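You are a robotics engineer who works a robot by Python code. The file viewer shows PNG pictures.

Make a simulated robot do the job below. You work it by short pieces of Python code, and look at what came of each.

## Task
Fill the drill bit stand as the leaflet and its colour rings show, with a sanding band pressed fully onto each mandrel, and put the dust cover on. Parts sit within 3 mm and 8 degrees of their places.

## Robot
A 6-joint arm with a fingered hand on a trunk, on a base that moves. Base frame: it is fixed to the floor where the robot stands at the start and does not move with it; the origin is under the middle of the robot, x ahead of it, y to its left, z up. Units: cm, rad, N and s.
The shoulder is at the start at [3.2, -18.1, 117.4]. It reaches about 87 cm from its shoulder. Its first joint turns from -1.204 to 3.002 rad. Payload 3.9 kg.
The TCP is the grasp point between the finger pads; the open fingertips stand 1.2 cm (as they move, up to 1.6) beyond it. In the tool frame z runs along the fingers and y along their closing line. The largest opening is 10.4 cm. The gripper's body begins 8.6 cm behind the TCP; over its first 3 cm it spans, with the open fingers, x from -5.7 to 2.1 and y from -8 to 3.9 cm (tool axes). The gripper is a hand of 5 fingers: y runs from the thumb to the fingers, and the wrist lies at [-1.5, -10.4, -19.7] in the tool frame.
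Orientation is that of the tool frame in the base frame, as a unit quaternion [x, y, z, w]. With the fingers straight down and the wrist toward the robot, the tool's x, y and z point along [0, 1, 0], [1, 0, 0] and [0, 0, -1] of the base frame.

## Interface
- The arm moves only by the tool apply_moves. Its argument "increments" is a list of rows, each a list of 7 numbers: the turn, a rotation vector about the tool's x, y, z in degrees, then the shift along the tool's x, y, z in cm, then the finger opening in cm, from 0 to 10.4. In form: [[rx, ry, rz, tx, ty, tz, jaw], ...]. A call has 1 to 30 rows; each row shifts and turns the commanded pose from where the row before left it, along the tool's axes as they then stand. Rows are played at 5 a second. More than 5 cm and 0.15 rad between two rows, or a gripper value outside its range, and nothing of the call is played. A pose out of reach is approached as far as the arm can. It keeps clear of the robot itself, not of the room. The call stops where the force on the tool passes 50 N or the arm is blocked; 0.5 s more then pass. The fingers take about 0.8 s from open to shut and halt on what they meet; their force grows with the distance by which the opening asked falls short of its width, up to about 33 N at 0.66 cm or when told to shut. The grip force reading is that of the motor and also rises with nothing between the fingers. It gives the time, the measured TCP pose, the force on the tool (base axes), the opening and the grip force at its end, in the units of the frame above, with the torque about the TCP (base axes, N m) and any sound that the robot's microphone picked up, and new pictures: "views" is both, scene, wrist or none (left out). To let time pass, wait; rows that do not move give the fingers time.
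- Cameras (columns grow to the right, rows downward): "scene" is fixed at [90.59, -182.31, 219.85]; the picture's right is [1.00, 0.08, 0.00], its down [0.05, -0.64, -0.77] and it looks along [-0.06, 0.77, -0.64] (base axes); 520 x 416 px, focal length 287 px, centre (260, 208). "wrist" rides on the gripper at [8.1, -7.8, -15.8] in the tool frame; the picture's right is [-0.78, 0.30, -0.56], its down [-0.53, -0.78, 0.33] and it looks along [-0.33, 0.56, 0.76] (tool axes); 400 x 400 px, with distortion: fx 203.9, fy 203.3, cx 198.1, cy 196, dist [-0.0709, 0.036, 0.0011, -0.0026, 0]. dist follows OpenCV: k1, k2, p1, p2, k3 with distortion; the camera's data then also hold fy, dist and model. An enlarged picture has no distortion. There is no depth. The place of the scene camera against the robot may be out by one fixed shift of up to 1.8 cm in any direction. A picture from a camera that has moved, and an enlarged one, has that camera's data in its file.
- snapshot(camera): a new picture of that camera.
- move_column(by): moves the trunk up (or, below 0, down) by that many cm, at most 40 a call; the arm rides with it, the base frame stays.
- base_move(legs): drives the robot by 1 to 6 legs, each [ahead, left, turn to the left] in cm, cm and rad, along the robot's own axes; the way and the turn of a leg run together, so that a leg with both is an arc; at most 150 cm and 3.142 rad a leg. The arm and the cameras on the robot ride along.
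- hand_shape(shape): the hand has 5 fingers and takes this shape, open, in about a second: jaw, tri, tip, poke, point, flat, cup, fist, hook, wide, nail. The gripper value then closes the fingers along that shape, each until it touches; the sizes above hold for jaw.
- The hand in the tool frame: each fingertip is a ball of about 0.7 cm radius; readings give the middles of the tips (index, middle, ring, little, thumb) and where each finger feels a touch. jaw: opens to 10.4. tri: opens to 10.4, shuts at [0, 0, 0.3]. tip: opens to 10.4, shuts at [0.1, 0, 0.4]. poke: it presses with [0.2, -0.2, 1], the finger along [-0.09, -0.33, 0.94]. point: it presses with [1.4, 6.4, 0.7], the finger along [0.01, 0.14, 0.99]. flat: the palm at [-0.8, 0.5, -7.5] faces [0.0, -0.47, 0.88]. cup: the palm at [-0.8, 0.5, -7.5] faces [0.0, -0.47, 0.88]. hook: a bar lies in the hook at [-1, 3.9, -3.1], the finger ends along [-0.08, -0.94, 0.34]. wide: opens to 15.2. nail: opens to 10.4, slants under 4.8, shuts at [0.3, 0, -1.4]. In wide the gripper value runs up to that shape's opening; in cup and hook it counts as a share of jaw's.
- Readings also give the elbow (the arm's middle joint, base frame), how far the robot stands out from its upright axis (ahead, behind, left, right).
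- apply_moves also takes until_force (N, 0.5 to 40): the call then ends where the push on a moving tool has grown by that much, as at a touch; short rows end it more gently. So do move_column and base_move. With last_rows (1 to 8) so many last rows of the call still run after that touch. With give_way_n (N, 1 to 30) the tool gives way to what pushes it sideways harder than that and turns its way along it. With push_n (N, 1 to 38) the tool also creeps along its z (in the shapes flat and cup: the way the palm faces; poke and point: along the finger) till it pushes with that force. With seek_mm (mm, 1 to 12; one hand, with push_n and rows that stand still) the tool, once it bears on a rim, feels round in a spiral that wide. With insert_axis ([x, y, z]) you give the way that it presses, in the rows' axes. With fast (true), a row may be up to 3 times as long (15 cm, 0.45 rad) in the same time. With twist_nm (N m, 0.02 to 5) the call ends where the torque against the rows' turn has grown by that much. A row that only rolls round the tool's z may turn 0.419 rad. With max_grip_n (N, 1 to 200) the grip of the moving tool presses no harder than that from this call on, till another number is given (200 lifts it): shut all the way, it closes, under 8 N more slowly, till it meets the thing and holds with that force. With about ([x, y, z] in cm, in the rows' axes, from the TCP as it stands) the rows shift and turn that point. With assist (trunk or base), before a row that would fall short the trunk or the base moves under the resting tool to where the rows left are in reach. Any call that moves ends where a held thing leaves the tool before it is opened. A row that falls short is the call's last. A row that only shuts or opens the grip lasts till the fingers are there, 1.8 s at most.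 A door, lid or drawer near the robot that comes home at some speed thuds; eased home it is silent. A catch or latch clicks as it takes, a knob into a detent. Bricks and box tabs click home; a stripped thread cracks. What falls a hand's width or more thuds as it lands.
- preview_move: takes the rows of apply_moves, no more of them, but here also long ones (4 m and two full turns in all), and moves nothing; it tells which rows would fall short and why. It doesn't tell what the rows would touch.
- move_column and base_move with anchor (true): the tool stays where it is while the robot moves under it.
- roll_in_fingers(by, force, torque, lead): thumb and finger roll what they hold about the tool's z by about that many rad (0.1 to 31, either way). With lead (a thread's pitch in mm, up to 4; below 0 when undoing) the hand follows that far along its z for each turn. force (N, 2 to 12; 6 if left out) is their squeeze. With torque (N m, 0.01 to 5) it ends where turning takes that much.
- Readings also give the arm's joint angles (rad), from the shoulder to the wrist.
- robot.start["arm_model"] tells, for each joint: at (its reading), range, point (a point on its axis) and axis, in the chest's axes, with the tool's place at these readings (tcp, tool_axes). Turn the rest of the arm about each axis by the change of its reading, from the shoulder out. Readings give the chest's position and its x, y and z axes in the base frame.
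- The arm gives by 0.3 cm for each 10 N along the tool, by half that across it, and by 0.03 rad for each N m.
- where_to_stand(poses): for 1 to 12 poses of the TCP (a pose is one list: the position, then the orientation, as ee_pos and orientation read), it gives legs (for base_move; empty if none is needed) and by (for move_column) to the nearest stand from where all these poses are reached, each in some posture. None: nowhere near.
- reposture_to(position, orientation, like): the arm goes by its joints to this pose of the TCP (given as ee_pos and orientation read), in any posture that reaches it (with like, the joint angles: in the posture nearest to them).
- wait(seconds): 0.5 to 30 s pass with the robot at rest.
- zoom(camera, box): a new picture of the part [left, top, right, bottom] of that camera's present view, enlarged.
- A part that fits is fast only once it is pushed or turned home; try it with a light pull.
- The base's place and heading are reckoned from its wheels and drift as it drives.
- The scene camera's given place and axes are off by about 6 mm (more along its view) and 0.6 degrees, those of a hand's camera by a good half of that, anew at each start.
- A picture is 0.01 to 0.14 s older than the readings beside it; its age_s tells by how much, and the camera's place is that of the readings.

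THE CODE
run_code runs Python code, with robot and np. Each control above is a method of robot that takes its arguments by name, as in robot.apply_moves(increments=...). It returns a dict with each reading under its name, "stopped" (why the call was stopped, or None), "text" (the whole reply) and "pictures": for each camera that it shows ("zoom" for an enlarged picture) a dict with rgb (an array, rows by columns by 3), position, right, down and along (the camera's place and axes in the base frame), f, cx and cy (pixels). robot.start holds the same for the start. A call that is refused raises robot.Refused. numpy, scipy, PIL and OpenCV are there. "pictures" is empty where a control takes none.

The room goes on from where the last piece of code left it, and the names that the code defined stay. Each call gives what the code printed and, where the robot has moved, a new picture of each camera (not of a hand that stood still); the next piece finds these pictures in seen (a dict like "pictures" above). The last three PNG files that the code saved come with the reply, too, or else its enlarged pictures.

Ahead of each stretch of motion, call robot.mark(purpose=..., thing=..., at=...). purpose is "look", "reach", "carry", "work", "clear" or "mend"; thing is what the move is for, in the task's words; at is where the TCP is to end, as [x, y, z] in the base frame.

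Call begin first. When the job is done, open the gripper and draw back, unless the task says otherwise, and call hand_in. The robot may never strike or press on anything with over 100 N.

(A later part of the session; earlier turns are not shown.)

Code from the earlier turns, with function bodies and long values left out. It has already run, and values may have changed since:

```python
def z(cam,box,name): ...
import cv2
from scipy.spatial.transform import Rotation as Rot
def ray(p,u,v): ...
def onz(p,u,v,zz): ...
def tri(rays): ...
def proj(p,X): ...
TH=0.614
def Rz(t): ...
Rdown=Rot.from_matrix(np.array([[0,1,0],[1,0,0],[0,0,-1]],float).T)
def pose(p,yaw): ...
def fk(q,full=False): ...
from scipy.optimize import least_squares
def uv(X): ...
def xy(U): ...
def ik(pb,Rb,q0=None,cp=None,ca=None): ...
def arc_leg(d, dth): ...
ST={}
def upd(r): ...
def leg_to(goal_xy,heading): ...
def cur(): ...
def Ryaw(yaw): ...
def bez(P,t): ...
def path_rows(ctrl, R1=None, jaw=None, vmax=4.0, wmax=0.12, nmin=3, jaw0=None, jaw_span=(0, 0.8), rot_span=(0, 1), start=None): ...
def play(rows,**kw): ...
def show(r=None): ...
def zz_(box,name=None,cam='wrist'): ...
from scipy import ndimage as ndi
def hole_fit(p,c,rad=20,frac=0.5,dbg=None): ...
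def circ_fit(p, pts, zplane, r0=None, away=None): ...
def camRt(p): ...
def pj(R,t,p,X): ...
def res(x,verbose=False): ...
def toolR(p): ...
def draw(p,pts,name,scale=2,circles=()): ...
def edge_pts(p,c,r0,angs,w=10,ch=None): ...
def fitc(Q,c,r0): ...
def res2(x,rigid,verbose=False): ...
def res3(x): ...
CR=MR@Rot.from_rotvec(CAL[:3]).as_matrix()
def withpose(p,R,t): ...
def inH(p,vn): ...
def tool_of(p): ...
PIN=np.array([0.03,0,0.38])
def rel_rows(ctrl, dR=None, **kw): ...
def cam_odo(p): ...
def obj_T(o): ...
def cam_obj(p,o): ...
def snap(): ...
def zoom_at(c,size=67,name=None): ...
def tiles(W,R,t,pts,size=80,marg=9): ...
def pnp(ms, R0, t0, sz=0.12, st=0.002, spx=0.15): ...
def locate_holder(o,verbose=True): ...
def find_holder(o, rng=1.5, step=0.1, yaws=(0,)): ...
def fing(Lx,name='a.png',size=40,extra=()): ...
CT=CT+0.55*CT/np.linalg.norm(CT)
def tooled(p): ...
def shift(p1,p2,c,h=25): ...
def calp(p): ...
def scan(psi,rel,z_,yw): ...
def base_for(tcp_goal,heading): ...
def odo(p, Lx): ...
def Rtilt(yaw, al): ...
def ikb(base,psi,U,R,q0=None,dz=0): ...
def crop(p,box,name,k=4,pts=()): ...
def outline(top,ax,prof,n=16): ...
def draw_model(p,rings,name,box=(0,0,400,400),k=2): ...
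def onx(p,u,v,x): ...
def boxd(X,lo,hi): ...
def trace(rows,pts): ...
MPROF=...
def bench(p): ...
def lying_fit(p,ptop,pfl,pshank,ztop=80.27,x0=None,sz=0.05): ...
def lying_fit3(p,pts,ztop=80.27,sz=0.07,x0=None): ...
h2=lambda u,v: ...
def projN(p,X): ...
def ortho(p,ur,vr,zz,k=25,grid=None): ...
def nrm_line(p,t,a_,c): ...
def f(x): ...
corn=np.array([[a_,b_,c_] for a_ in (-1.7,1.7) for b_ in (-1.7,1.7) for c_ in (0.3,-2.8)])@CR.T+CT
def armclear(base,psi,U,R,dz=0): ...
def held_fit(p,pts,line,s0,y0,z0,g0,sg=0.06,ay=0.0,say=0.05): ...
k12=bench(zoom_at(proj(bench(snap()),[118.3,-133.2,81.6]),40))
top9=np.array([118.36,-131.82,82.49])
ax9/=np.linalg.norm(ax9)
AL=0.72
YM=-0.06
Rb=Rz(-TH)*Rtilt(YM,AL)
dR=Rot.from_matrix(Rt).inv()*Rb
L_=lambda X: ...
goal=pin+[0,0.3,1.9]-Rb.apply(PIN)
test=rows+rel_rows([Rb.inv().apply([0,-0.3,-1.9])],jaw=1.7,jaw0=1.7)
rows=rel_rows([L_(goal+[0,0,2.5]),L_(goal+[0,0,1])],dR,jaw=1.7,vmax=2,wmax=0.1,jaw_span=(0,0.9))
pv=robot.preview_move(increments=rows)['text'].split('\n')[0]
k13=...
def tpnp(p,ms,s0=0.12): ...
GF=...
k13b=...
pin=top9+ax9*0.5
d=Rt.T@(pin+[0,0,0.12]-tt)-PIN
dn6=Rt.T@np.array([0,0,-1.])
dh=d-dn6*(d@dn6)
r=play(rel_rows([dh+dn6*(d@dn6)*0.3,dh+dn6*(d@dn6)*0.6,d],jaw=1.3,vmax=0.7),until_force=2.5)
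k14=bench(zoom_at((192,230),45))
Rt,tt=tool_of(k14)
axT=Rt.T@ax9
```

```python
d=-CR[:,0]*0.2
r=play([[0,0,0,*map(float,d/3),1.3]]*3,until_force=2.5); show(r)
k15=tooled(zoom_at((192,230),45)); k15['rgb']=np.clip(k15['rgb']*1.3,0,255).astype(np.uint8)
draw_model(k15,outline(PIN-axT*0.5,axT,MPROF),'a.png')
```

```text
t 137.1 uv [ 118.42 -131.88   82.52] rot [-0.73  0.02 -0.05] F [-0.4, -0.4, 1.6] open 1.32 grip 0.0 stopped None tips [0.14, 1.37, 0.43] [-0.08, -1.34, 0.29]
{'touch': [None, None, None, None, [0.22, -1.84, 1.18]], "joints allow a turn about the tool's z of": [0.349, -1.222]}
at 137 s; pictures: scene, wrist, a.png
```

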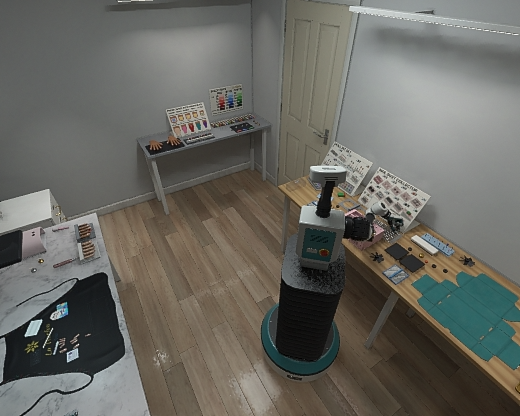

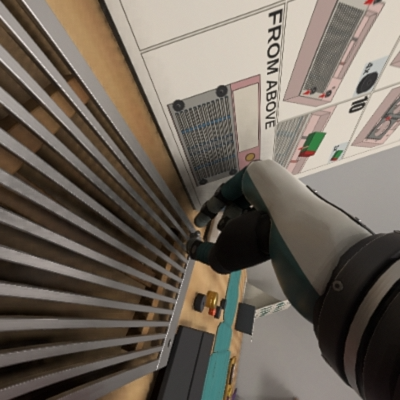

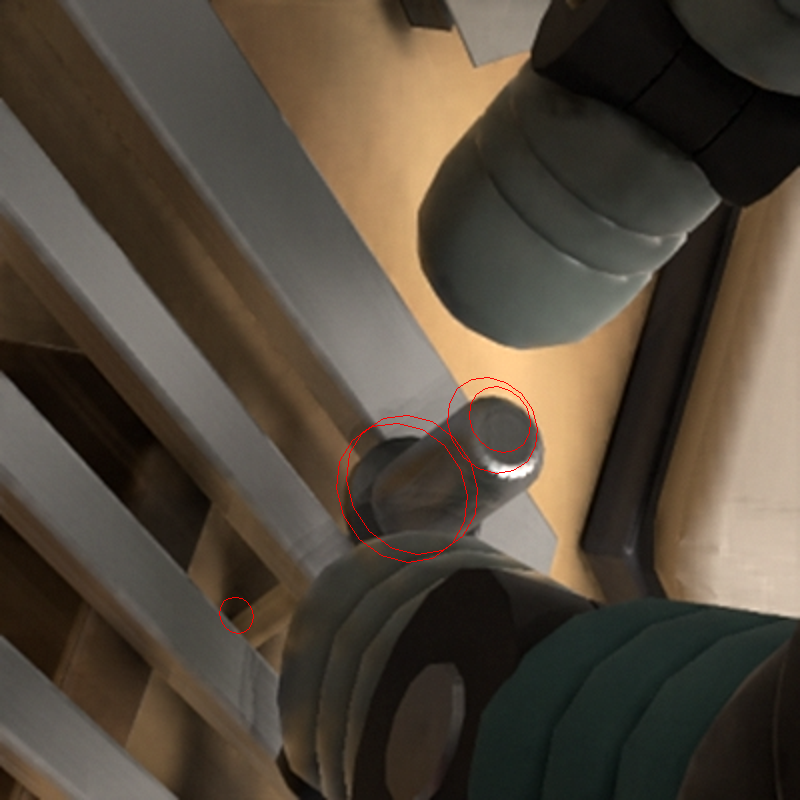

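```python
r=play([[0,0,0,*map(float,-dn6*0.04),0.8],[0,0,0,0,0,0,0],[0,0,0,0,0,0,0],[0,0,0,0,0,0,0],[0,0,0,0,0,0,0]],max_grip_n=5); show(r)
k16=tooled(zoom_at((192,230),45)); k16['rgb']=np.clip(k16['rgb']*1.5,0,255).astype(np.uint8)
draw_model(k16,outline(PIN-axT*0.5,axT,MPROF),'a.png')
```

```text
t 138.4 uv [ 118.39 -131.92   82.46] rot [-0.73  0.02 -0.06] F [0.1, 0.0, -0.1] open 0.87 grip 3.2 stopped None tips [0.11, 0.91, 0.32] [0.03, -1.05, 0.07]
{'mean force': [0.25, 0.12, 0.19], 'touch': [[0.15, 0.56, 0.62], None, None, None, [0.02, -0.3, 0.38]], "joints allow a turn about the tool's z of": [0.349, -1.222]}
at 138 s; pictures: scene, wrist, a.png
```

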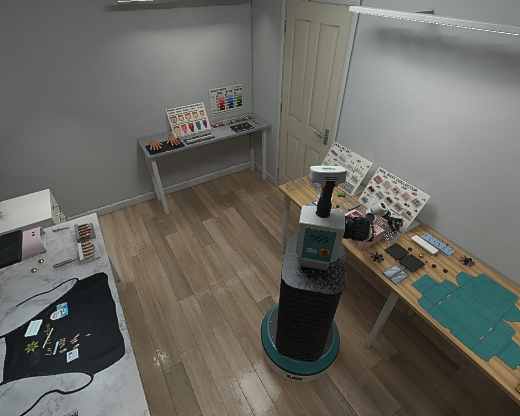

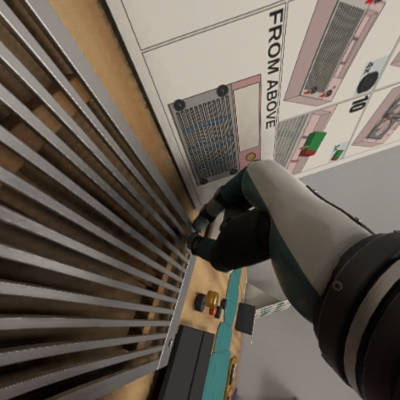

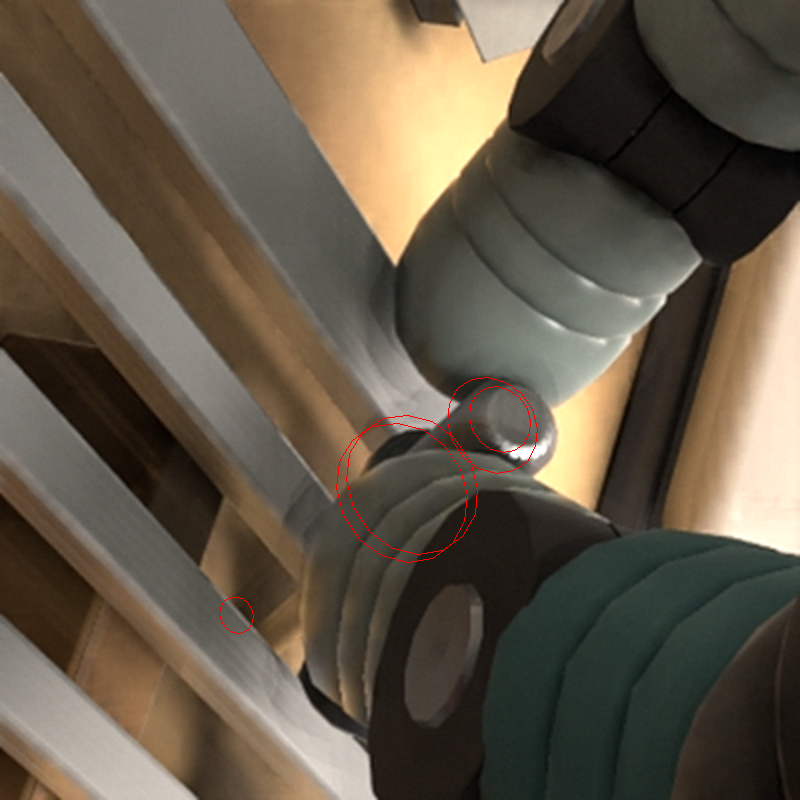

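```python
rows=[[0,0,0,0,0,0,0]]+rel_rows([-axT*2.0,-axT*2.6-dn6*1.0],jaw=0,vmax=0.7)+[[0,0,0,0,0,0,0]]*3
r=play(rows); show(r)
k17=tooled(zoom_at((188,235),55)); k17['rgb']=np.clip(k17['rgb']*1.5,0,255).astype(np.uint8)
draw_model(k17,outline(PIN-axT*0.5,axT,MPROF),'a.png')
```

```text
t 140.7 uv [ 118.57 -129.96   84.97] rot [-0.73  0.02 -0.05] F [0.1, 0.2, 0.3] open 0.68 grip 3.6 stopped None tips [0.14, 0.95, 0.39] [0.01, -0.86, 0.27]
{'mean force': [-0.13, -0.09, -0.19], 'touch': [[0.06, 0.31, 0.31], None, None, None, [0.02, -0.29, 0.35]], "joints allow a turn about the tool's z of": [0.349, -1.222]}
at 141 s; pictures: scene, wrist, a.png
```

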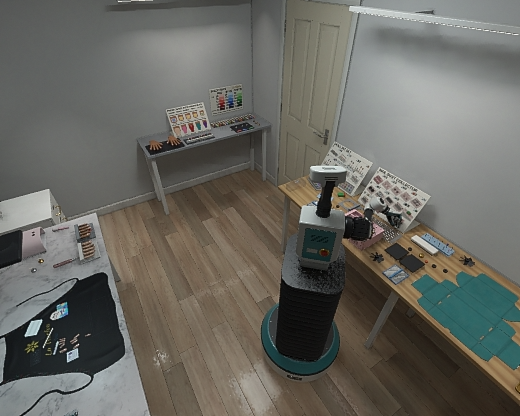

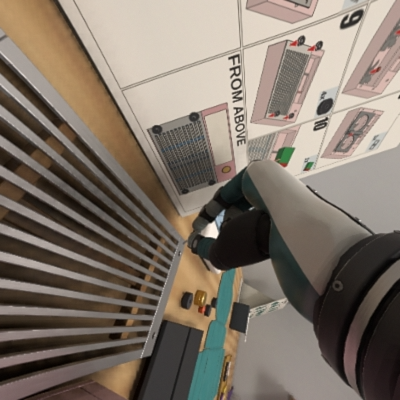

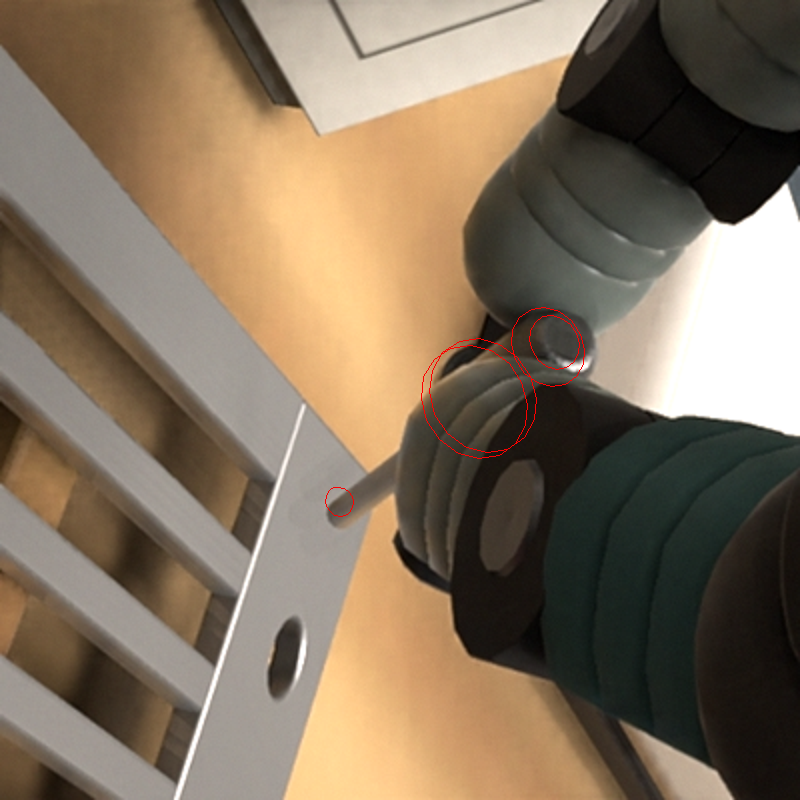

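```python
robot.mark(purpose='carry',thing='first mandrel to the stand',at=list(map(float,xy([110.5,-62,85]))))
rows=path_rows([xy([118.6,-129,91]),xy([118.5,-126,96])],Rtilt(0.25,-0.17),jaw=0,vmax=2.5,wmax=0.1,rot_span=(0.05,1))
print(robot.preview_move(increments=rows)['text'].split('\n')[0])
r=play(rows,max_grip_n=6); show(r)
r=upd(robot.wait(seconds=1)); show(r)
k18=tooled(zoom_at((188,235),55)); draw_model(k18,outline(PIN-axT*0.5,axT,MPROF),'a.png')
```

```text
every row is in reach
t 143.9 uv [ 118.39 -126.02   96.18] rot [0.17 0.02 0.25] F [-0.7, 1.0, 0.2] open 0.41 grip 2.8 stopped None tips [0.15, 0.84, 0.28] [0.0, -0.87, 0.29]
{'touch': [[0.09, 0.28, 0.35], None, None, None, [0.06, -0.29, 0.24]], "joints allow a turn about the tool's z of": [1.745, -1.396]}
t 144.9 uv [ 118.4  -126.05   96.17] rot [0.17 0.02 0.25] F [0.3, 1.0, -0.8] open 0.41 grip 2.8 stopped None tips [0.15, 0.84, 0.28] [0.0, -0.87, 0.29]
{'mean force': [0.01, 0.26, -0.21], 'touch': [[0.1, 0.23, 0.4], None, None, None, [0.01, -0.36, 0.35]]}
at 145 s; pictures: scene, wrist, a.png
```

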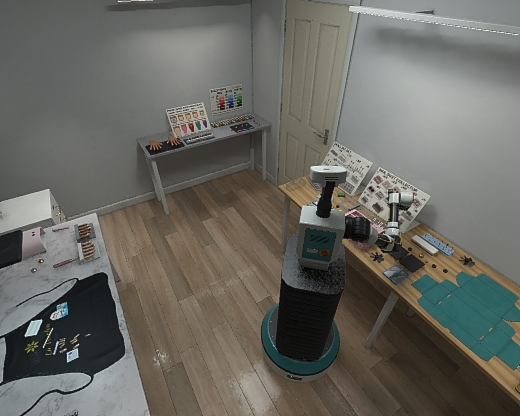

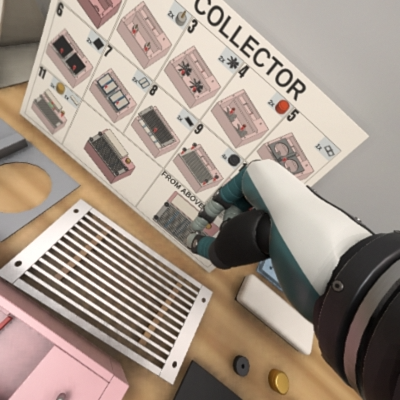

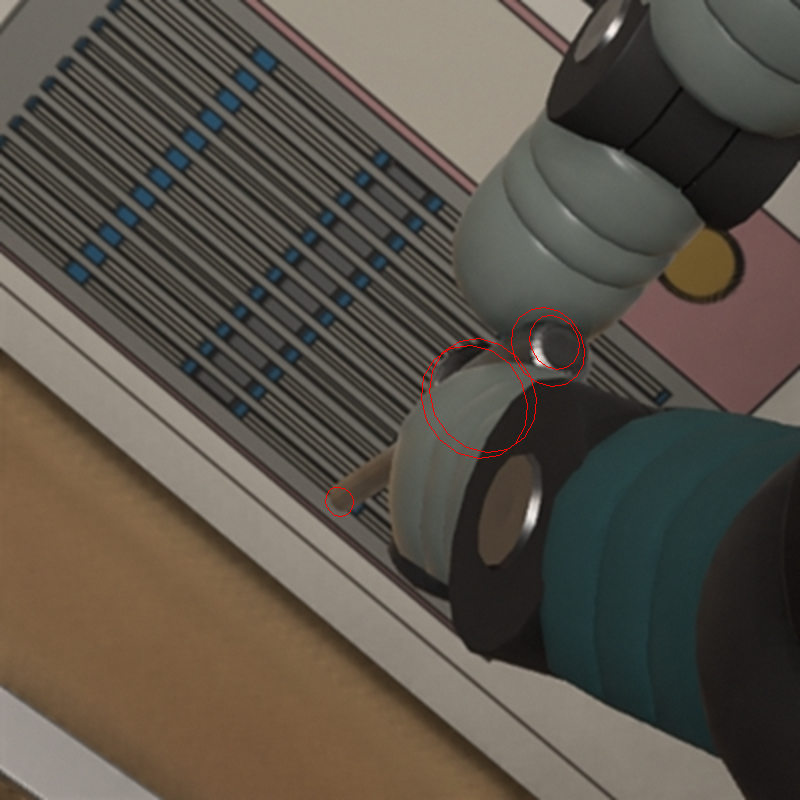

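```python
r=play([[0,0,0,0,0,0,0]]*5,max_grip_n=9); show(r)
k19=tooled(zoom_at((188,235),55)); draw_model(k19,outline(PIN-axT*0.5,axT,MPROF),'a.png')
print(ST['fingertips'])
```

```text
t 146.0 uv [ 118.4  -126.04   96.17] rot [0.17 0.02 0.25] F [-0.1, -0.1, 0.5] open 0.33 grip 3.7 stopped None tips [0.13, 0.86, 0.37] [0.0, -0.87, 0.29]
{'mean force': [0.22, 0.01, -0.16], 'touch': [[0.1, 0.33, 0.35], None, None, None, [-0.04, -0.26, 0.31]], "joints allow a turn about the tool's z of": [1.745, -1.396]}
[[0.13, 0.86, 0.37], [-0.8, -0.28, -5.51], [-2.49, -0.56, -6.17], [-3.72, -0.6, -6.85], [0.0, -0.87, 0.29]]
at 146 s; pictures: scene, wrist, a.png
```

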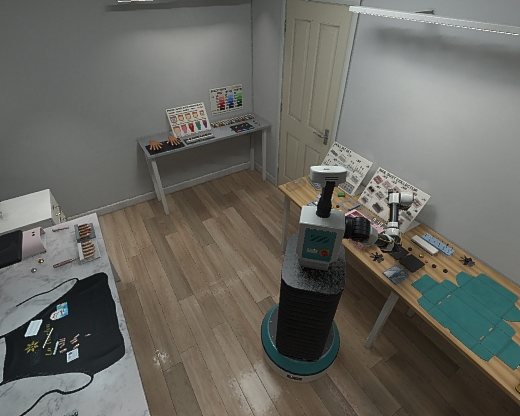

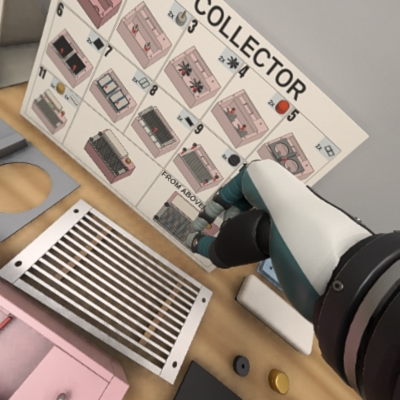

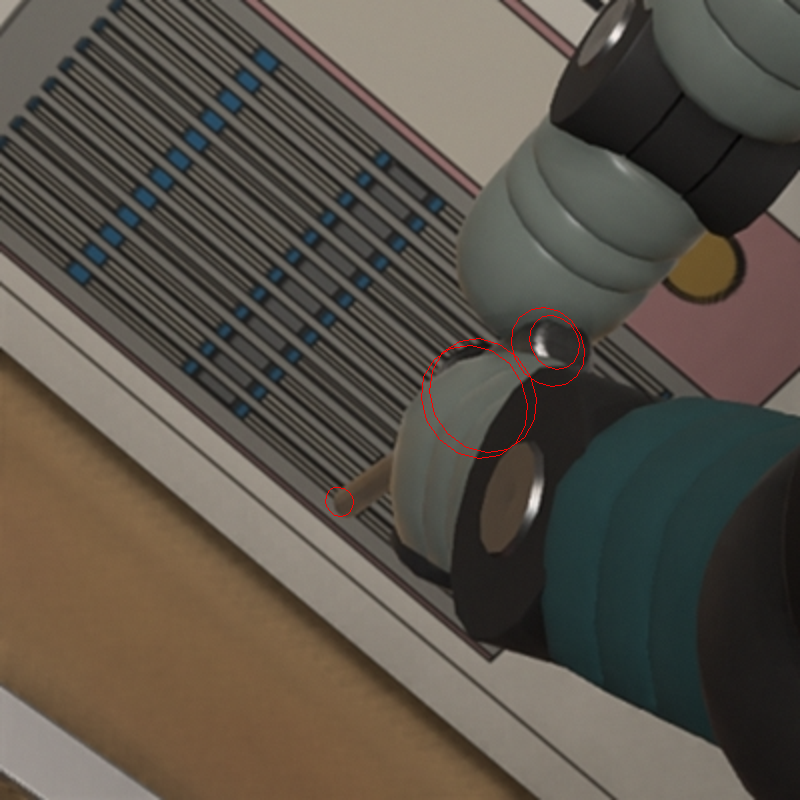

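```python
g=base_for(xy([108.5,-58,96]),TH+0.8); print(uv(g)); lg=leg_to(g,TH+0.8); print(lg)
def basepos(): return uv(np.r_[ST['robot x, y, heading'][:2],0])[:2],round(ST['robot x, y, heading'][2]-TH,3)
r=upd(robot.base_move(legs=[lg])); show(r); print(basepos())
```

```text
[ 33.57 -62.43  -0.17]
[41.372352026706295, 54.26445364283704, 0.007000000000000117]
t 150.2 uv [107.34 -59.38  96.18] rot [0.17 0.02 0.24] F [0.0, -0.1, -0.1] open 0.33 grip 3.7 stopped None tips [0.13, 0.86, 0.37] [0.0, -0.87, 0.29]
{'touch': [[0.09, 0.29, 0.27], None, None, None, [-0.03, -0.35, 0.35]]}
(array([ 32.73, -62.69]), 0.791)
at 150 s; pictures: scene, wrist
```

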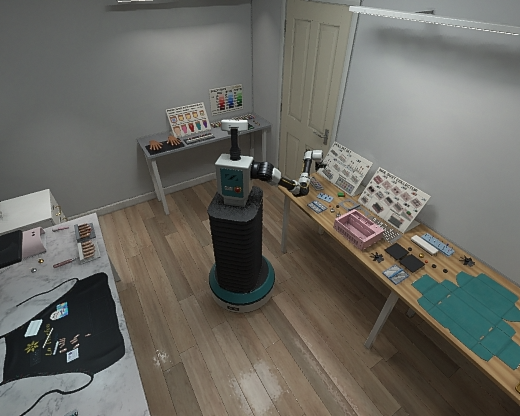

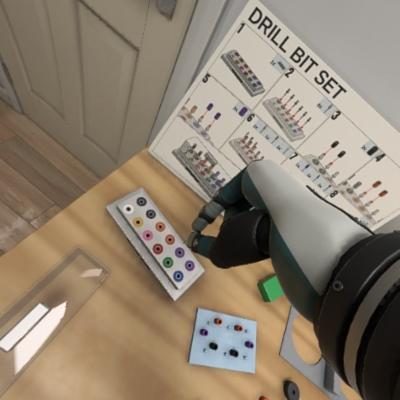

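```python
sA=zz_([110,190,205,285],'a.png'); draw(sA,[],'a.png')
cA=zz_([185,300,265,380],'b.png'); draw(cA,[],'b.png')
lf=zz_([165,40,325,200],'c.png'); draw(lf,[],'c.png')
sc=z('scene',[295,160,335,195],'d.png')
draw(sA,[],'a.png');draw(cA,[],'b.png');draw(lf,[],'c.png')
```

```text
at 150 s; pictures: a.png, b.png, c.png
```

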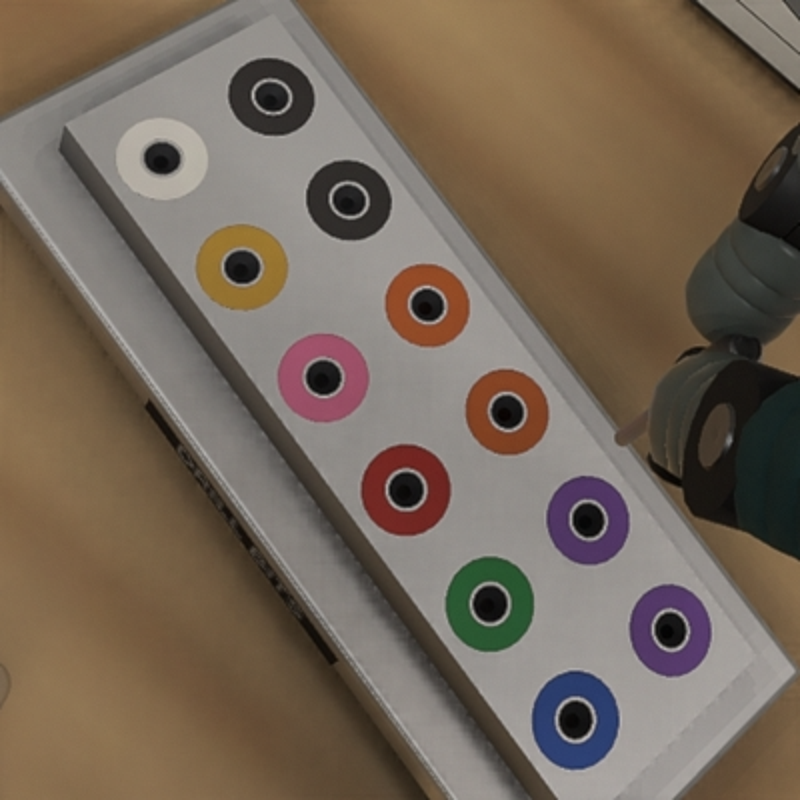

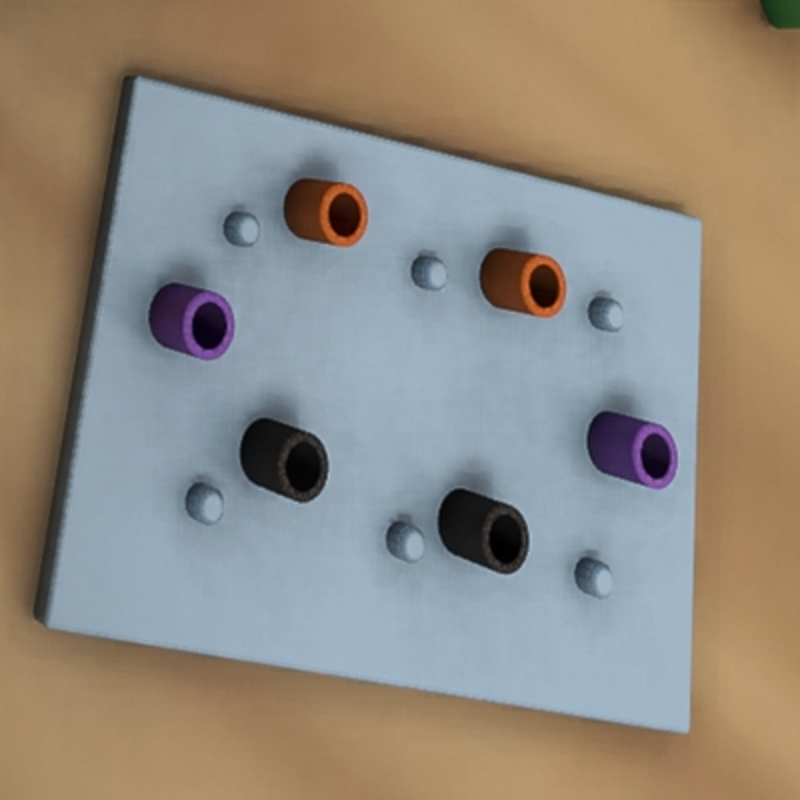

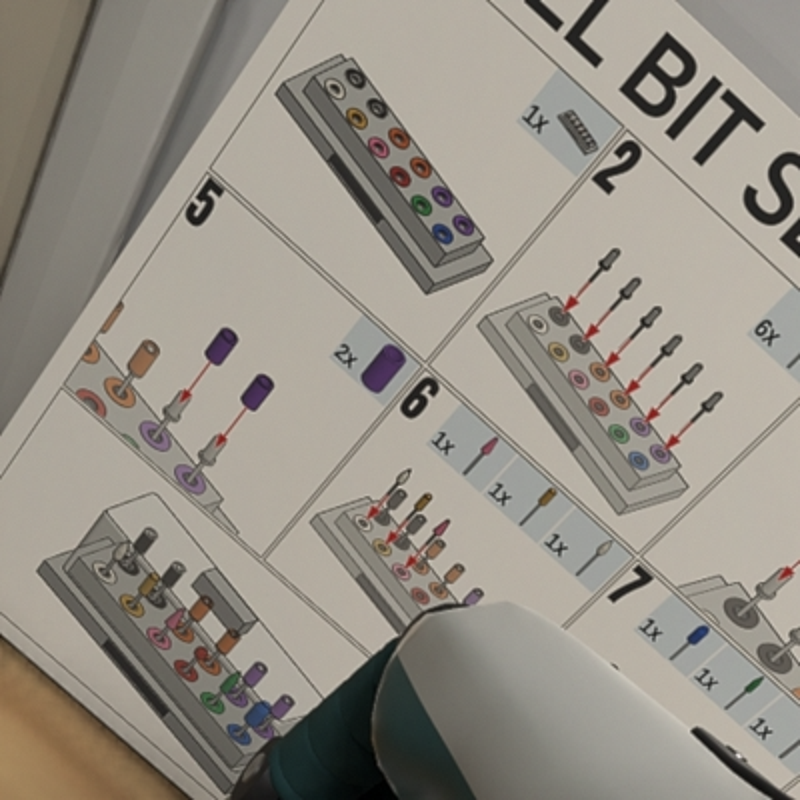

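```python
def ring_fit(q,C,r0,w=0.12,n=48,fixr=False,mask=None,minc=6):
    # q is posed in a frame where the ring lies level; radial colour-edge search, robust circle
    im=q.get('_s')
    if im is None: im=q['_s']=cv2.GaussianBlur(q['rgb'].astype(np.float32),(0,0),0.8)
    ang=np.linspace(0,2*np.pi,n,endpoint=False); rr=np.arange(r0-w,r0+w,0.005)
    X=np.stack([C[0]+np.cos(ang)[:,None]*rr,C[1]+np.sin(ang)[:,None]*rr,np.full((n,len(rr)),C[2])],-1)
    a_,b_=projN(q,X); ok=(a_.min(1)>1)&(a_.max(1)<398)&(b_.min(1)>1)&(b_.max(1)<398)
    V=np.stack([ndi.map_coordinates(im[...,c],[b_,a_],order=1,mode='nearest') for c in range(3)],-1)
    G=np.linalg.norm(ndi.gaussian_filter1d(V,3,axis=1,order=1),axis=2)*10
    i=G.argmax(1); ok&=(G.max(1)>minc)&(i>2)&(i<len(rr)-3)
    if ok.sum()<n*0.35: return None
    Q=np.c_[C[0]+np.cos(ang)*rr[i],C[1]+np.sin(ang)*rr[i]][ok]
    f=lambda x:np.linalg.norm(Q-x[:2],axis=1)-(r0 if fixr else x[2])
    s=least_squares(f,np.r_[C[:2]] if fixr else np.r_[C[:2],r0],loss='cauchy',f_scale=0.03); s=least_squares(f,s.x,loss='cauchy',f_scale=0.008)
    return np.r_[s.x[:2],C[2]],(r0 if fixr else s.x[2]),(np.abs(s.fun)<0.015).sum()/n
SA=bench(sA)
pxs={(0,0):(162,159),(0,1):(242,267),(0,2):(323,378),(0,3):(406,490),(0,4):(490,604),(0,5):(575,720),(1,0):(271,97),(1,1):(348,200),(1,2):(427,305),(1,3):(507,412),(1,4):(588,520),(1,5):(670,630)}
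SO={}
for k,c in pxs.items():
    C=onz(SA,*h2(*c),82.2); X,rr,fr=ring_fit(SA,C,0.85,w=0.2); X2,r2,f2=ring_fit(SA,X,0.28,w=0.07) or (X,0,0); SO[k]=X; print(k,X,round(rr,3),round(fr,2),'hole',np.round(X2-X,3)[:2],round(r2,3),round(f2,2))
print(SO[0,0]-SO[0,5],np.linalg.norm(SO[0,0]-SO[0,5])/5,np.linalg.norm(SO[0,0]-SO[1,0]),SA['position'])
```

```text
(0, 0) [110.33 -50.51  82.2 ] 0.852 1.0 hole [-0.  0.] 0.322 1.0
(0, 1) [109.64 -53.06  82.2 ] 0.864 1.0 hole [-0. -0.] 0.319 1.0
(0, 2) [108.95 -55.62  82.2 ] 0.863 1.0 hole [-0.  0.] 0.319 1.0
(0, 3) [108.25 -58.17  82.2 ] 0.857 1.0 hole [-0.  0.] 0.319 1.0
(0, 4) [107.56 -60.73  82.2 ] 0.858 1.0 hole [-0.  0.] 0.319 1.0
(0, 5) [106.86 -63.28  82.2 ] 0.857 1.0 hole [-0.  0.] 0.318 1.0
(1, 0) [112.8  -51.17  82.2 ] 0.856 1.0 hole [-0. -0.] 0.316 1.0
(1, 1) [112.1  -53.73  82.2 ] 0.856 1.0 hole [-0. -0.] 0.315 1.0
(1, 2) [111.4  -56.28  82.2 ] 0.859 1.0 hole [-0.  0.] 0.318 1.0
(1, 3) [110.71 -58.84  82.2 ] 0.858 1.0 hole [-0. -0.] 0.318 1.0
(1, 4) [110.01 -61.39  82.2 ] 0.859 1.0 hole [-0. -0.] 0.317 1.0
(1, 5) [109.32 -63.95  82.2 ] 0.86 1.0 hole [-0.  0.] 0.317 1.0
[ 3.47 12.77  0.  ] 2.647039438379977 2.549334199472725 [ 97.73 -55.87 113.89]
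at 150 s; pictures: none, as the robot has not moved
```

```python
STAND={(i,j):np.array([2.5*i,-2.6*j,0.]) for i in (0,1) for j in range(6)}
RR=0.843
def locate_stand(o,verbose=True,sz=0.15,first_w=0.3):
    W=snap(); R0,t0=cam_obj(W,o); R,t=R0,t0
    TL=tiles(W,R,t,STAND,size=84,marg=11)
    for it,w in enumerate((first_w,0.1,0.06)):
        ms=[];ks=[]
        for p,grp in TL:
            q=withpose(p,R,t)
            for k in grp:
                out=ring_fit(q,STAND[k],RR,w=w,fixr=(it==2))
                p['_s']=q['_s']
                if out is not None and abs(out[1]-RR)<0.04 and out[2]>(0.4 if it<2 else 0.5): ms.append((p,STAND[k],proj(q,out[0]))); ks.append(k)
        R,t,e,x=pnp(ms,R0,t0,sz=sz)
    Rc,tc=cam_odo(W); Ro=Rc@R.T; yaw=np.arctan2(Ro[1,0],Ro[0,0]); to=tc-Ro@t
    Rt=R@CR.T; tt=t-Rt@CT
    if verbose: print('stand',len(ms),'rings, max px',round(e.max(),2),'dz,tilt',np.round(x[2:5],4).tolist(),'tool',tt,np.round(Rot.from_matrix(Rt@Rdown.as_matrix().T).as_rotvec(),4).tolist())
    return dict(R=R,t=t,Rt=Rt,tt=tt,o=np.array([to[0],to[1],o[2],yaw]),W=W,TL=TL)
OS=np.r_[xy(onz(SA,*h2(162,159),82.75)),TH-0.265]
LS=locate_stand(OS); OS=LS['o']; print(uv(OS[:3]),OS[3]-TH)
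def pinch_fit(p,ptop,ptip,L=4.0,mid=(0.04,0,0.33),smid=0.06,ay=-0.03,say=0.04,s0=None):
    def mk(x): return x[:3],np.array([x[3],x[4],np.sqrt(1-x[3]**2-x[4]**2)])
    def f(x):
        t,a_=mk(x); s_=(np.array(mid)-t)@a_; g=t+a_*s_-mid
        return np.r_[(proj(p,t)-ptop)/1.0,(proj(p,t+a_*(L-0.03))-ptip)/1.0,g[0]/0.15,g[1]/smid,(x[4]-ay)/say,0 if s0 is None else (s_-s0)/0.1]
    s=least_squares(f,[0,0,-0.2,0,0]); return (*mk(s.x),s.fun)
k20=tooled(zoom_at((188,235),40)); 
topH,axH,e=pinch_fit(k19,h2(556,345),h2(341,503)); print(topH,axH,topH+4*axH,e)
draw_model(k20,outline(topH,axH,MPROF),'a.png')
def upright(Lx,axT,yaw=None):
    # tool rotation (object frame) that stands the held axis vertical, with the given yaw of the tool
    a_=Lx['Rt']@axT; v=np.cross(a_,[0,0,-1.]); R1=Rot.from_rotvec(v/max(np.linalg.norm(v),1e-9)*np.arcsin(np.linalg.norm(v))).as_matrix()@Lx['Rt']
    if yaw is not None: R1=Rz(yaw-np.arctan2(R1[1,1],R1[0,1])).as_matrix()@R1
    return R1
def goto(Lx,R1,ptool,ctrl,**kw):
    # rows that take the tool point ptool along ctrl (object frame), ending with tool rotation R1
    Rt,tt=Lx['Rt'],Lx['tt']
    return rel_rows([Rt.T@(np.array(c,float)-R1@ptool-tt) for c in ctrl],Rot.from_matrix(Rt.T@R1),**kw)
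R1=upright(LS,axH); tipH=topH+4*axH
rows=goto(LS,R1,tipH,[STAND[1,5]+[0,0,5],STAND[1,5]+[0,0,1.2]],jaw=0,vmax=2.5)
pv=robot.preview_move(increments=rows)['text'].split('\n')[0]; print(pv)
```

```text
stand 12 rings, max px 0.16 dz,tilt [-0.0176, -0.0005, 0.0004] tool [-0.32 -9.19 13.45] [0.1738, 0.0395, 0.5054]
[110.11 -50.6   82.75] -0.26531667395996333
[ 0.09  0.01 -0.1 ] [-0.17 -0.04  0.98] [-0.6  -0.14  3.84] [-0.02  0.    0.01 -0.02 -0.14 -0.05 -0.21  0.  ]
every row is in reach
at 150 s; pictures: scene, wrist, a.png
```

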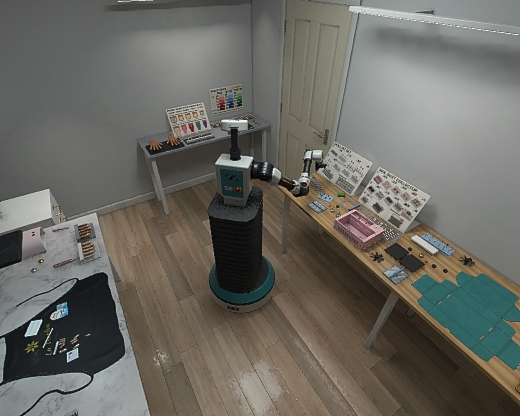

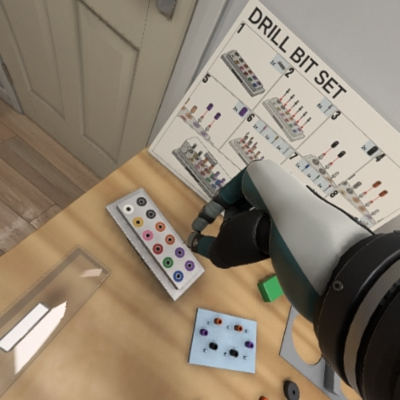

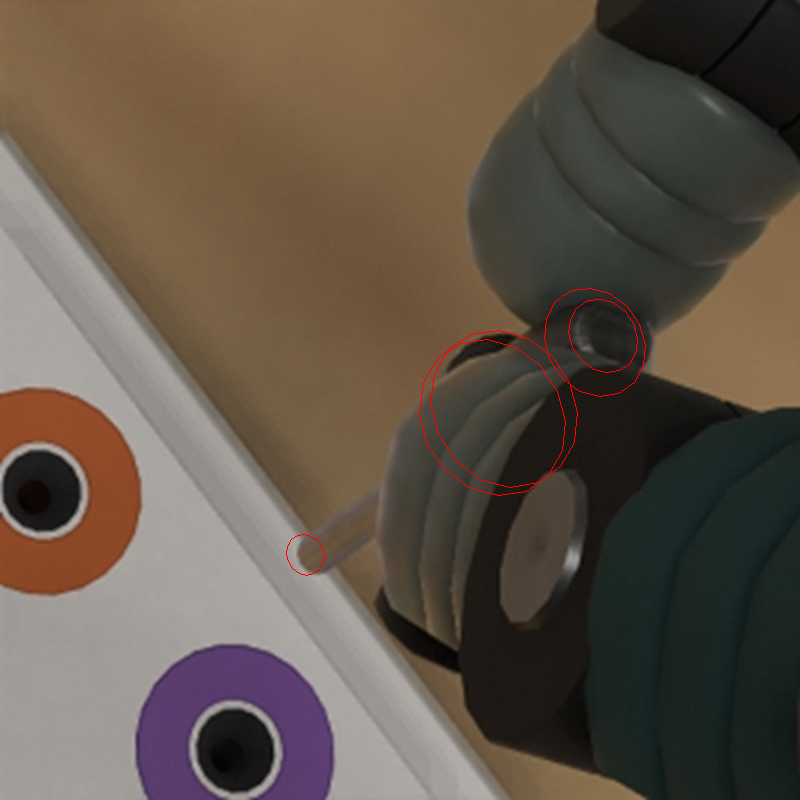

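```python
topH,axH,e=pinch_fit(k20,h2(608,340),h2(312,555)); tipH=topH+4*axH; print(topH,axH,tipH)
R1=upright(LS,axH)
rows=goto(LS,R1,tipH,[STAND[1,5]+[0,0,5],STAND[1,5]+[0,0,1.1]],jaw=0,vmax=2.5)
r=play(rows); show(r)
LS2=locate_stand(OS,sz=0.3); print(uv(LS2['o'][:3])); print('tip',LS2['tt']+LS2['Rt']@tipH-STAND[1,5],'axis',LS2['Rt']@axH)
k21=tooled(zoom_at((184,240),40)); draw_model(k21,outline(topH,axH,MPROF),'a.png')
```

```text
[ 0.06  0.01 -0.09] [-0.17 -0.04  0.98] [-0.63 -0.13  3.84]
t 151.8 uv [109.12 -63.88  87.78] rot [ 0.18 -0.01  0.25] F [-0.7, -0.4, -0.7] open 0.33 grip 4.4 stopped None tips [0.13, 0.86, 0.37] [0.0, -0.87, 0.29]
{'touch': [[0.02, 0.28, 0.29], None, None, None, [0.04, -0.32, 0.34]], "joints allow a turn about the tool's z of": [1.571, -1.047]}
stand 12 rings, max px 0.23 dz,tilt [0.0177, -0.0001, -0.0004] tool [  2.46 -13.11   5.02] [0.1815, 0.0086, 0.5099]
[110.08 -50.63  82.75]
tip [-0.05 -0.06  1.12] axis [ 0.  0. -1.]
at 152 s; pictures: scene, wrist, a.png
```

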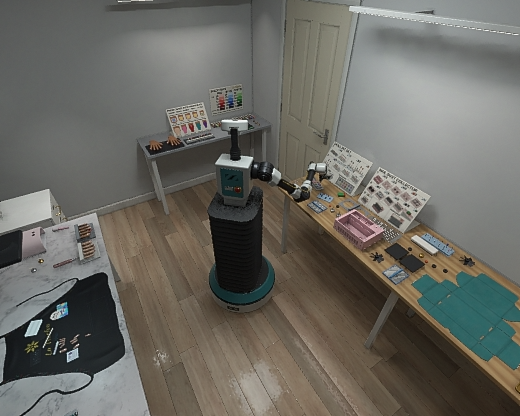

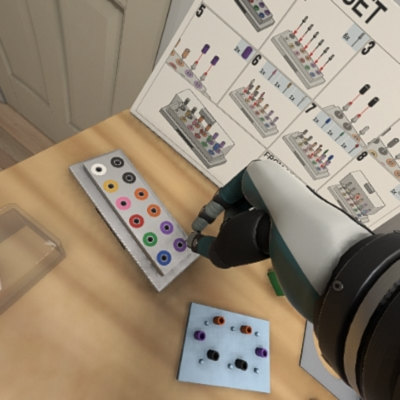

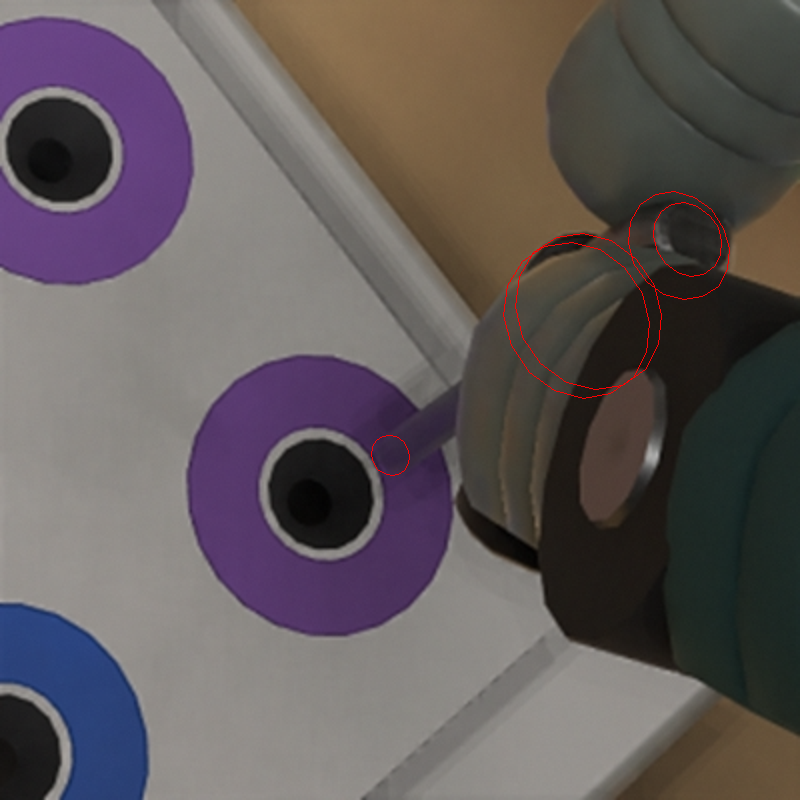

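```python
def vrows(Lx,dz,step,jaw,lat=(0,0),nlat=2):
    n=int(np.ceil(abs(dz)/step)); out=[]
    for i in range(n):
        d=np.array([lat[0]/nlat*(i<nlat),lat[1]/nlat*(i<nlat),dz/n]); out.append([0,0,0,*map(float,Lx['Rt'].T@d),jaw])
    return out
off=LS2['tt']+LS2['Rt']@tipH-STAND[1,5]
r=play(vrows(LS2,-(off[2]+2.1),0.22,0,lat=-off[:2]),until_force=2.5); show(r)
LS3=locate_stand(LS2['o']); print(uv(LS3['o'][:3])); print('tip',LS3['tt']+LS3['Rt']@tipH-STAND[1,5])
k22=tooled(zoom_at((190,236),40)); draw_model(k22,outline(topH,axH,MPROF),'a.png')
```

```text
t 155.2 uv [109.27 -63.94  85.23] rot [ 0.18 -0.01  0.25] F [-0.7, 0.4, 0.4] open 0.22 grip 5.0 stopped stopped in row 15: the force on the tool changed by as much as was asked; the commanded pose now lies on the row's line, as far along as the tool got tips [0.11, 0.73, 0.39] [-0.15, -0.9, 0.27]
{'touch': [[0.04, 0.29, 0.25], None, None, None, [-0.04, -0.22, 0.29]], "joints allow a turn about the tool's z of": [1.571, -1.047], 'stopped in row 15': "the force on the tool changed by as much as was asked; the commanded pose now lies on the row's line, as far along as the tool got"}
stand 12 rings, max px 0.19 dz,tilt [-0.0008, -0.0014, -0.0004] tool [  2.68 -13.08   2.46] [0.1811, 0.0082, 0.5095]
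[110.09 -50.59  82.75]
tip [ 0.17 -0.04 -1.44]
at 155 s; pictures: scene, wrist, a.png
```

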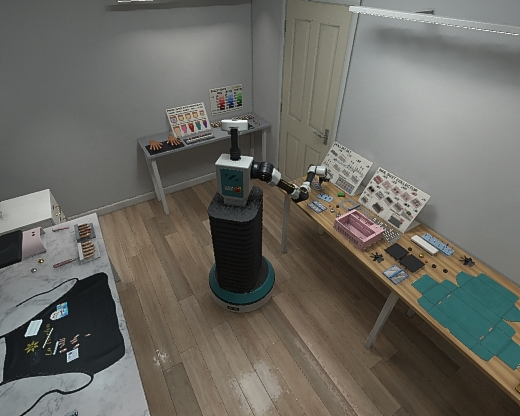

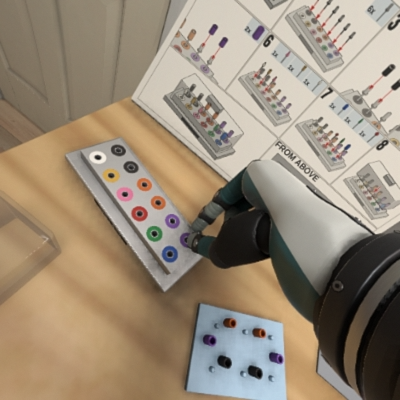

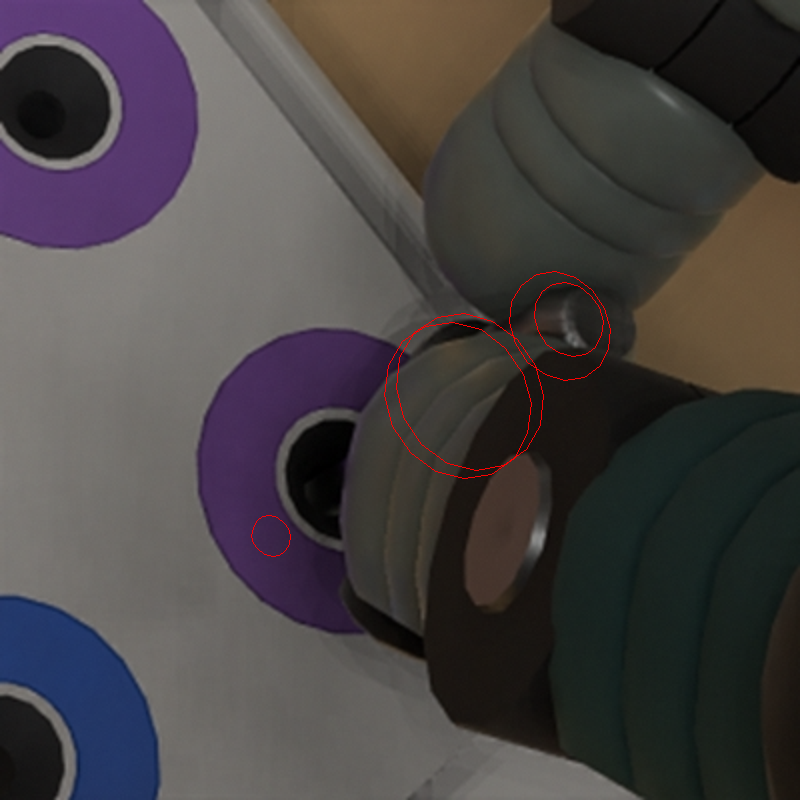

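```python
robot.mark(purpose='work',thing='press the first mandrel home',at=list(map(float,cur()[0]-[0,0,0.3])))
def top_of(Lx,p,px,hole,h0=2.7):
    # height of a top seen at px, if it stands on the hole's axis
    q=withpose(p,Lx['R'],Lx['t']); o,d=ray(q,*px); X,e=tri([(o,d),(hole,np.array([0,0,1.]))]); return X[2].round(2),e[0]
print(top_of(LS3,k22,h2(598,322),STAND[1,5]))
r=play(vrows(LS3,-0.6,0.08,0,lat=(-0.15,0.03)),until_force=6); show(r)
LS4=locate_stand(LS3['o']); print('tip',LS4['tt']+LS4['Rt']@tipH-STAND[1,5])
k23=tooled(zoom_at((190,236),40)); k23['rgb']=np.clip(k23['rgb']*1.4,0,255).astype(np.uint8); draw_model(k23,outline(topH,axH,MPROF),'a.png')
```

```text
(np.float64(3.04), 0.063)
t 157.3 uv [108.94 -63.48  84.75] rot [ 0.18 -0.02  0.25] F [-3.9, 2.1, 4.0] open 0.04 grip 8.3 stopped None tips [0.19, 0.31, 0.25] [0.11, -0.43, 0.2]
{"joints allow a turn about the tool's z of": [1.571, -1.047]}
stand 11 rings, max px 0.21 dz,tilt [0.0365, -0.0004, -0.0019] tool [  2.28 -12.85   2.07] [0.1854, 0.0059, 0.5088]
tip [-0.22  0.21 -1.83]
at 157 s; pictures: scene, wrist, a.png
```

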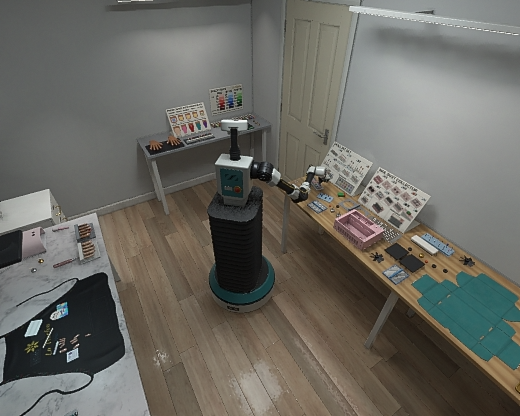

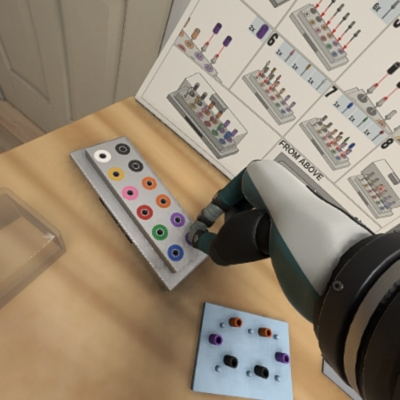

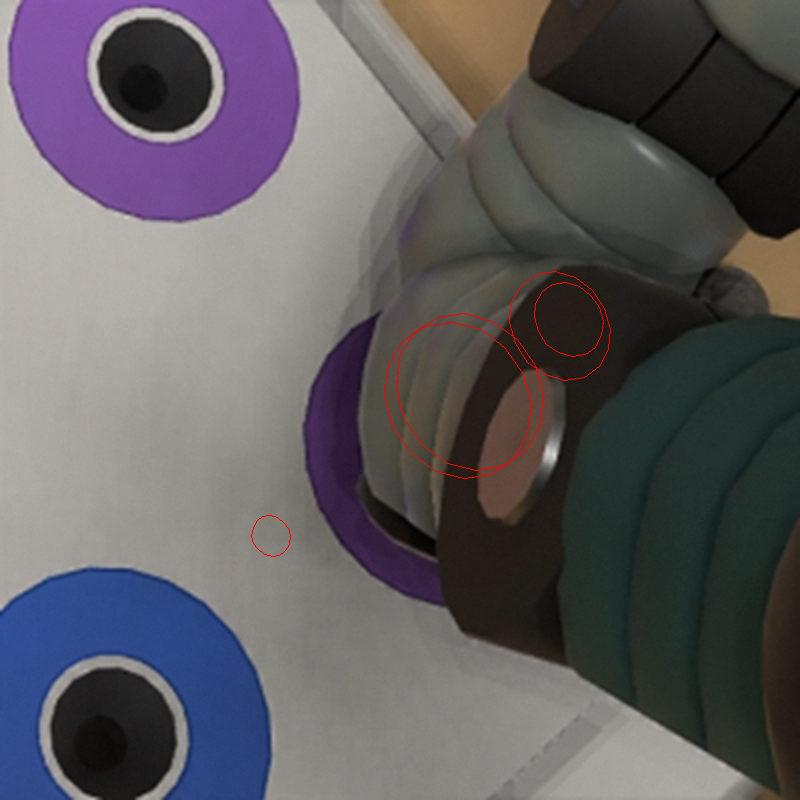

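```python
robot.mark(purpose='clear',thing='first mandrel',at=list(map(float,cur()[0]+[0,0,3])))
up=LS4['Rt'].T@np.array([0,0,1.])
rows=[[0,0,0,*map(float,up*0.25+np.array([0.1,0,0])),1.4],[0,0,0,*map(float,up*0.1),1.6]]+rel_rows([up*2.0],jaw=1.6,jaw0=1.6,vmax=1.0)
r=play(rows); show(r)
LS5=locate_stand(LS4['o']); print(uv(LS5['o'][:3]),LS5['o'][3]-TH)
def view(Lx,X,size=40): 
    p=withpose(zoom_at(proj(withpose(Lx['W'],Lx['R'],Lx['t']),X),size),Lx['R'],Lx['t']); return p
k24=view(LS5,STAND[1,5]+[0,0,1.4]); draw_model(k24,outline(STAND[1,5]+[0,0,2.8],np.array([0,0,-1.]),MPROF[:4]),'a.png')
```

```text
t 158.8 uv [109.12 -63.65  86.78] rot [ 0.18 -0.01  0.24] F [-0.2, -0.3, -0.1] open 1.48 grip 0.1 stopped None tips [-0.03, 1.5, 0.45] [0.01, -1.62, 0.26]
{"joints allow a turn about the tool's z of": [1.571, -1.047]}
stand 12 rings, max px 0.22 dz,tilt [0.0547, -0.0001, -0.0015] tool [  2.42 -12.9    4.13] [0.1806, 0.0079, 0.5072]
[110.08 -50.61  82.75] -0.2616367181597523
at 159 s; pictures: scene, wrist, a.png
```

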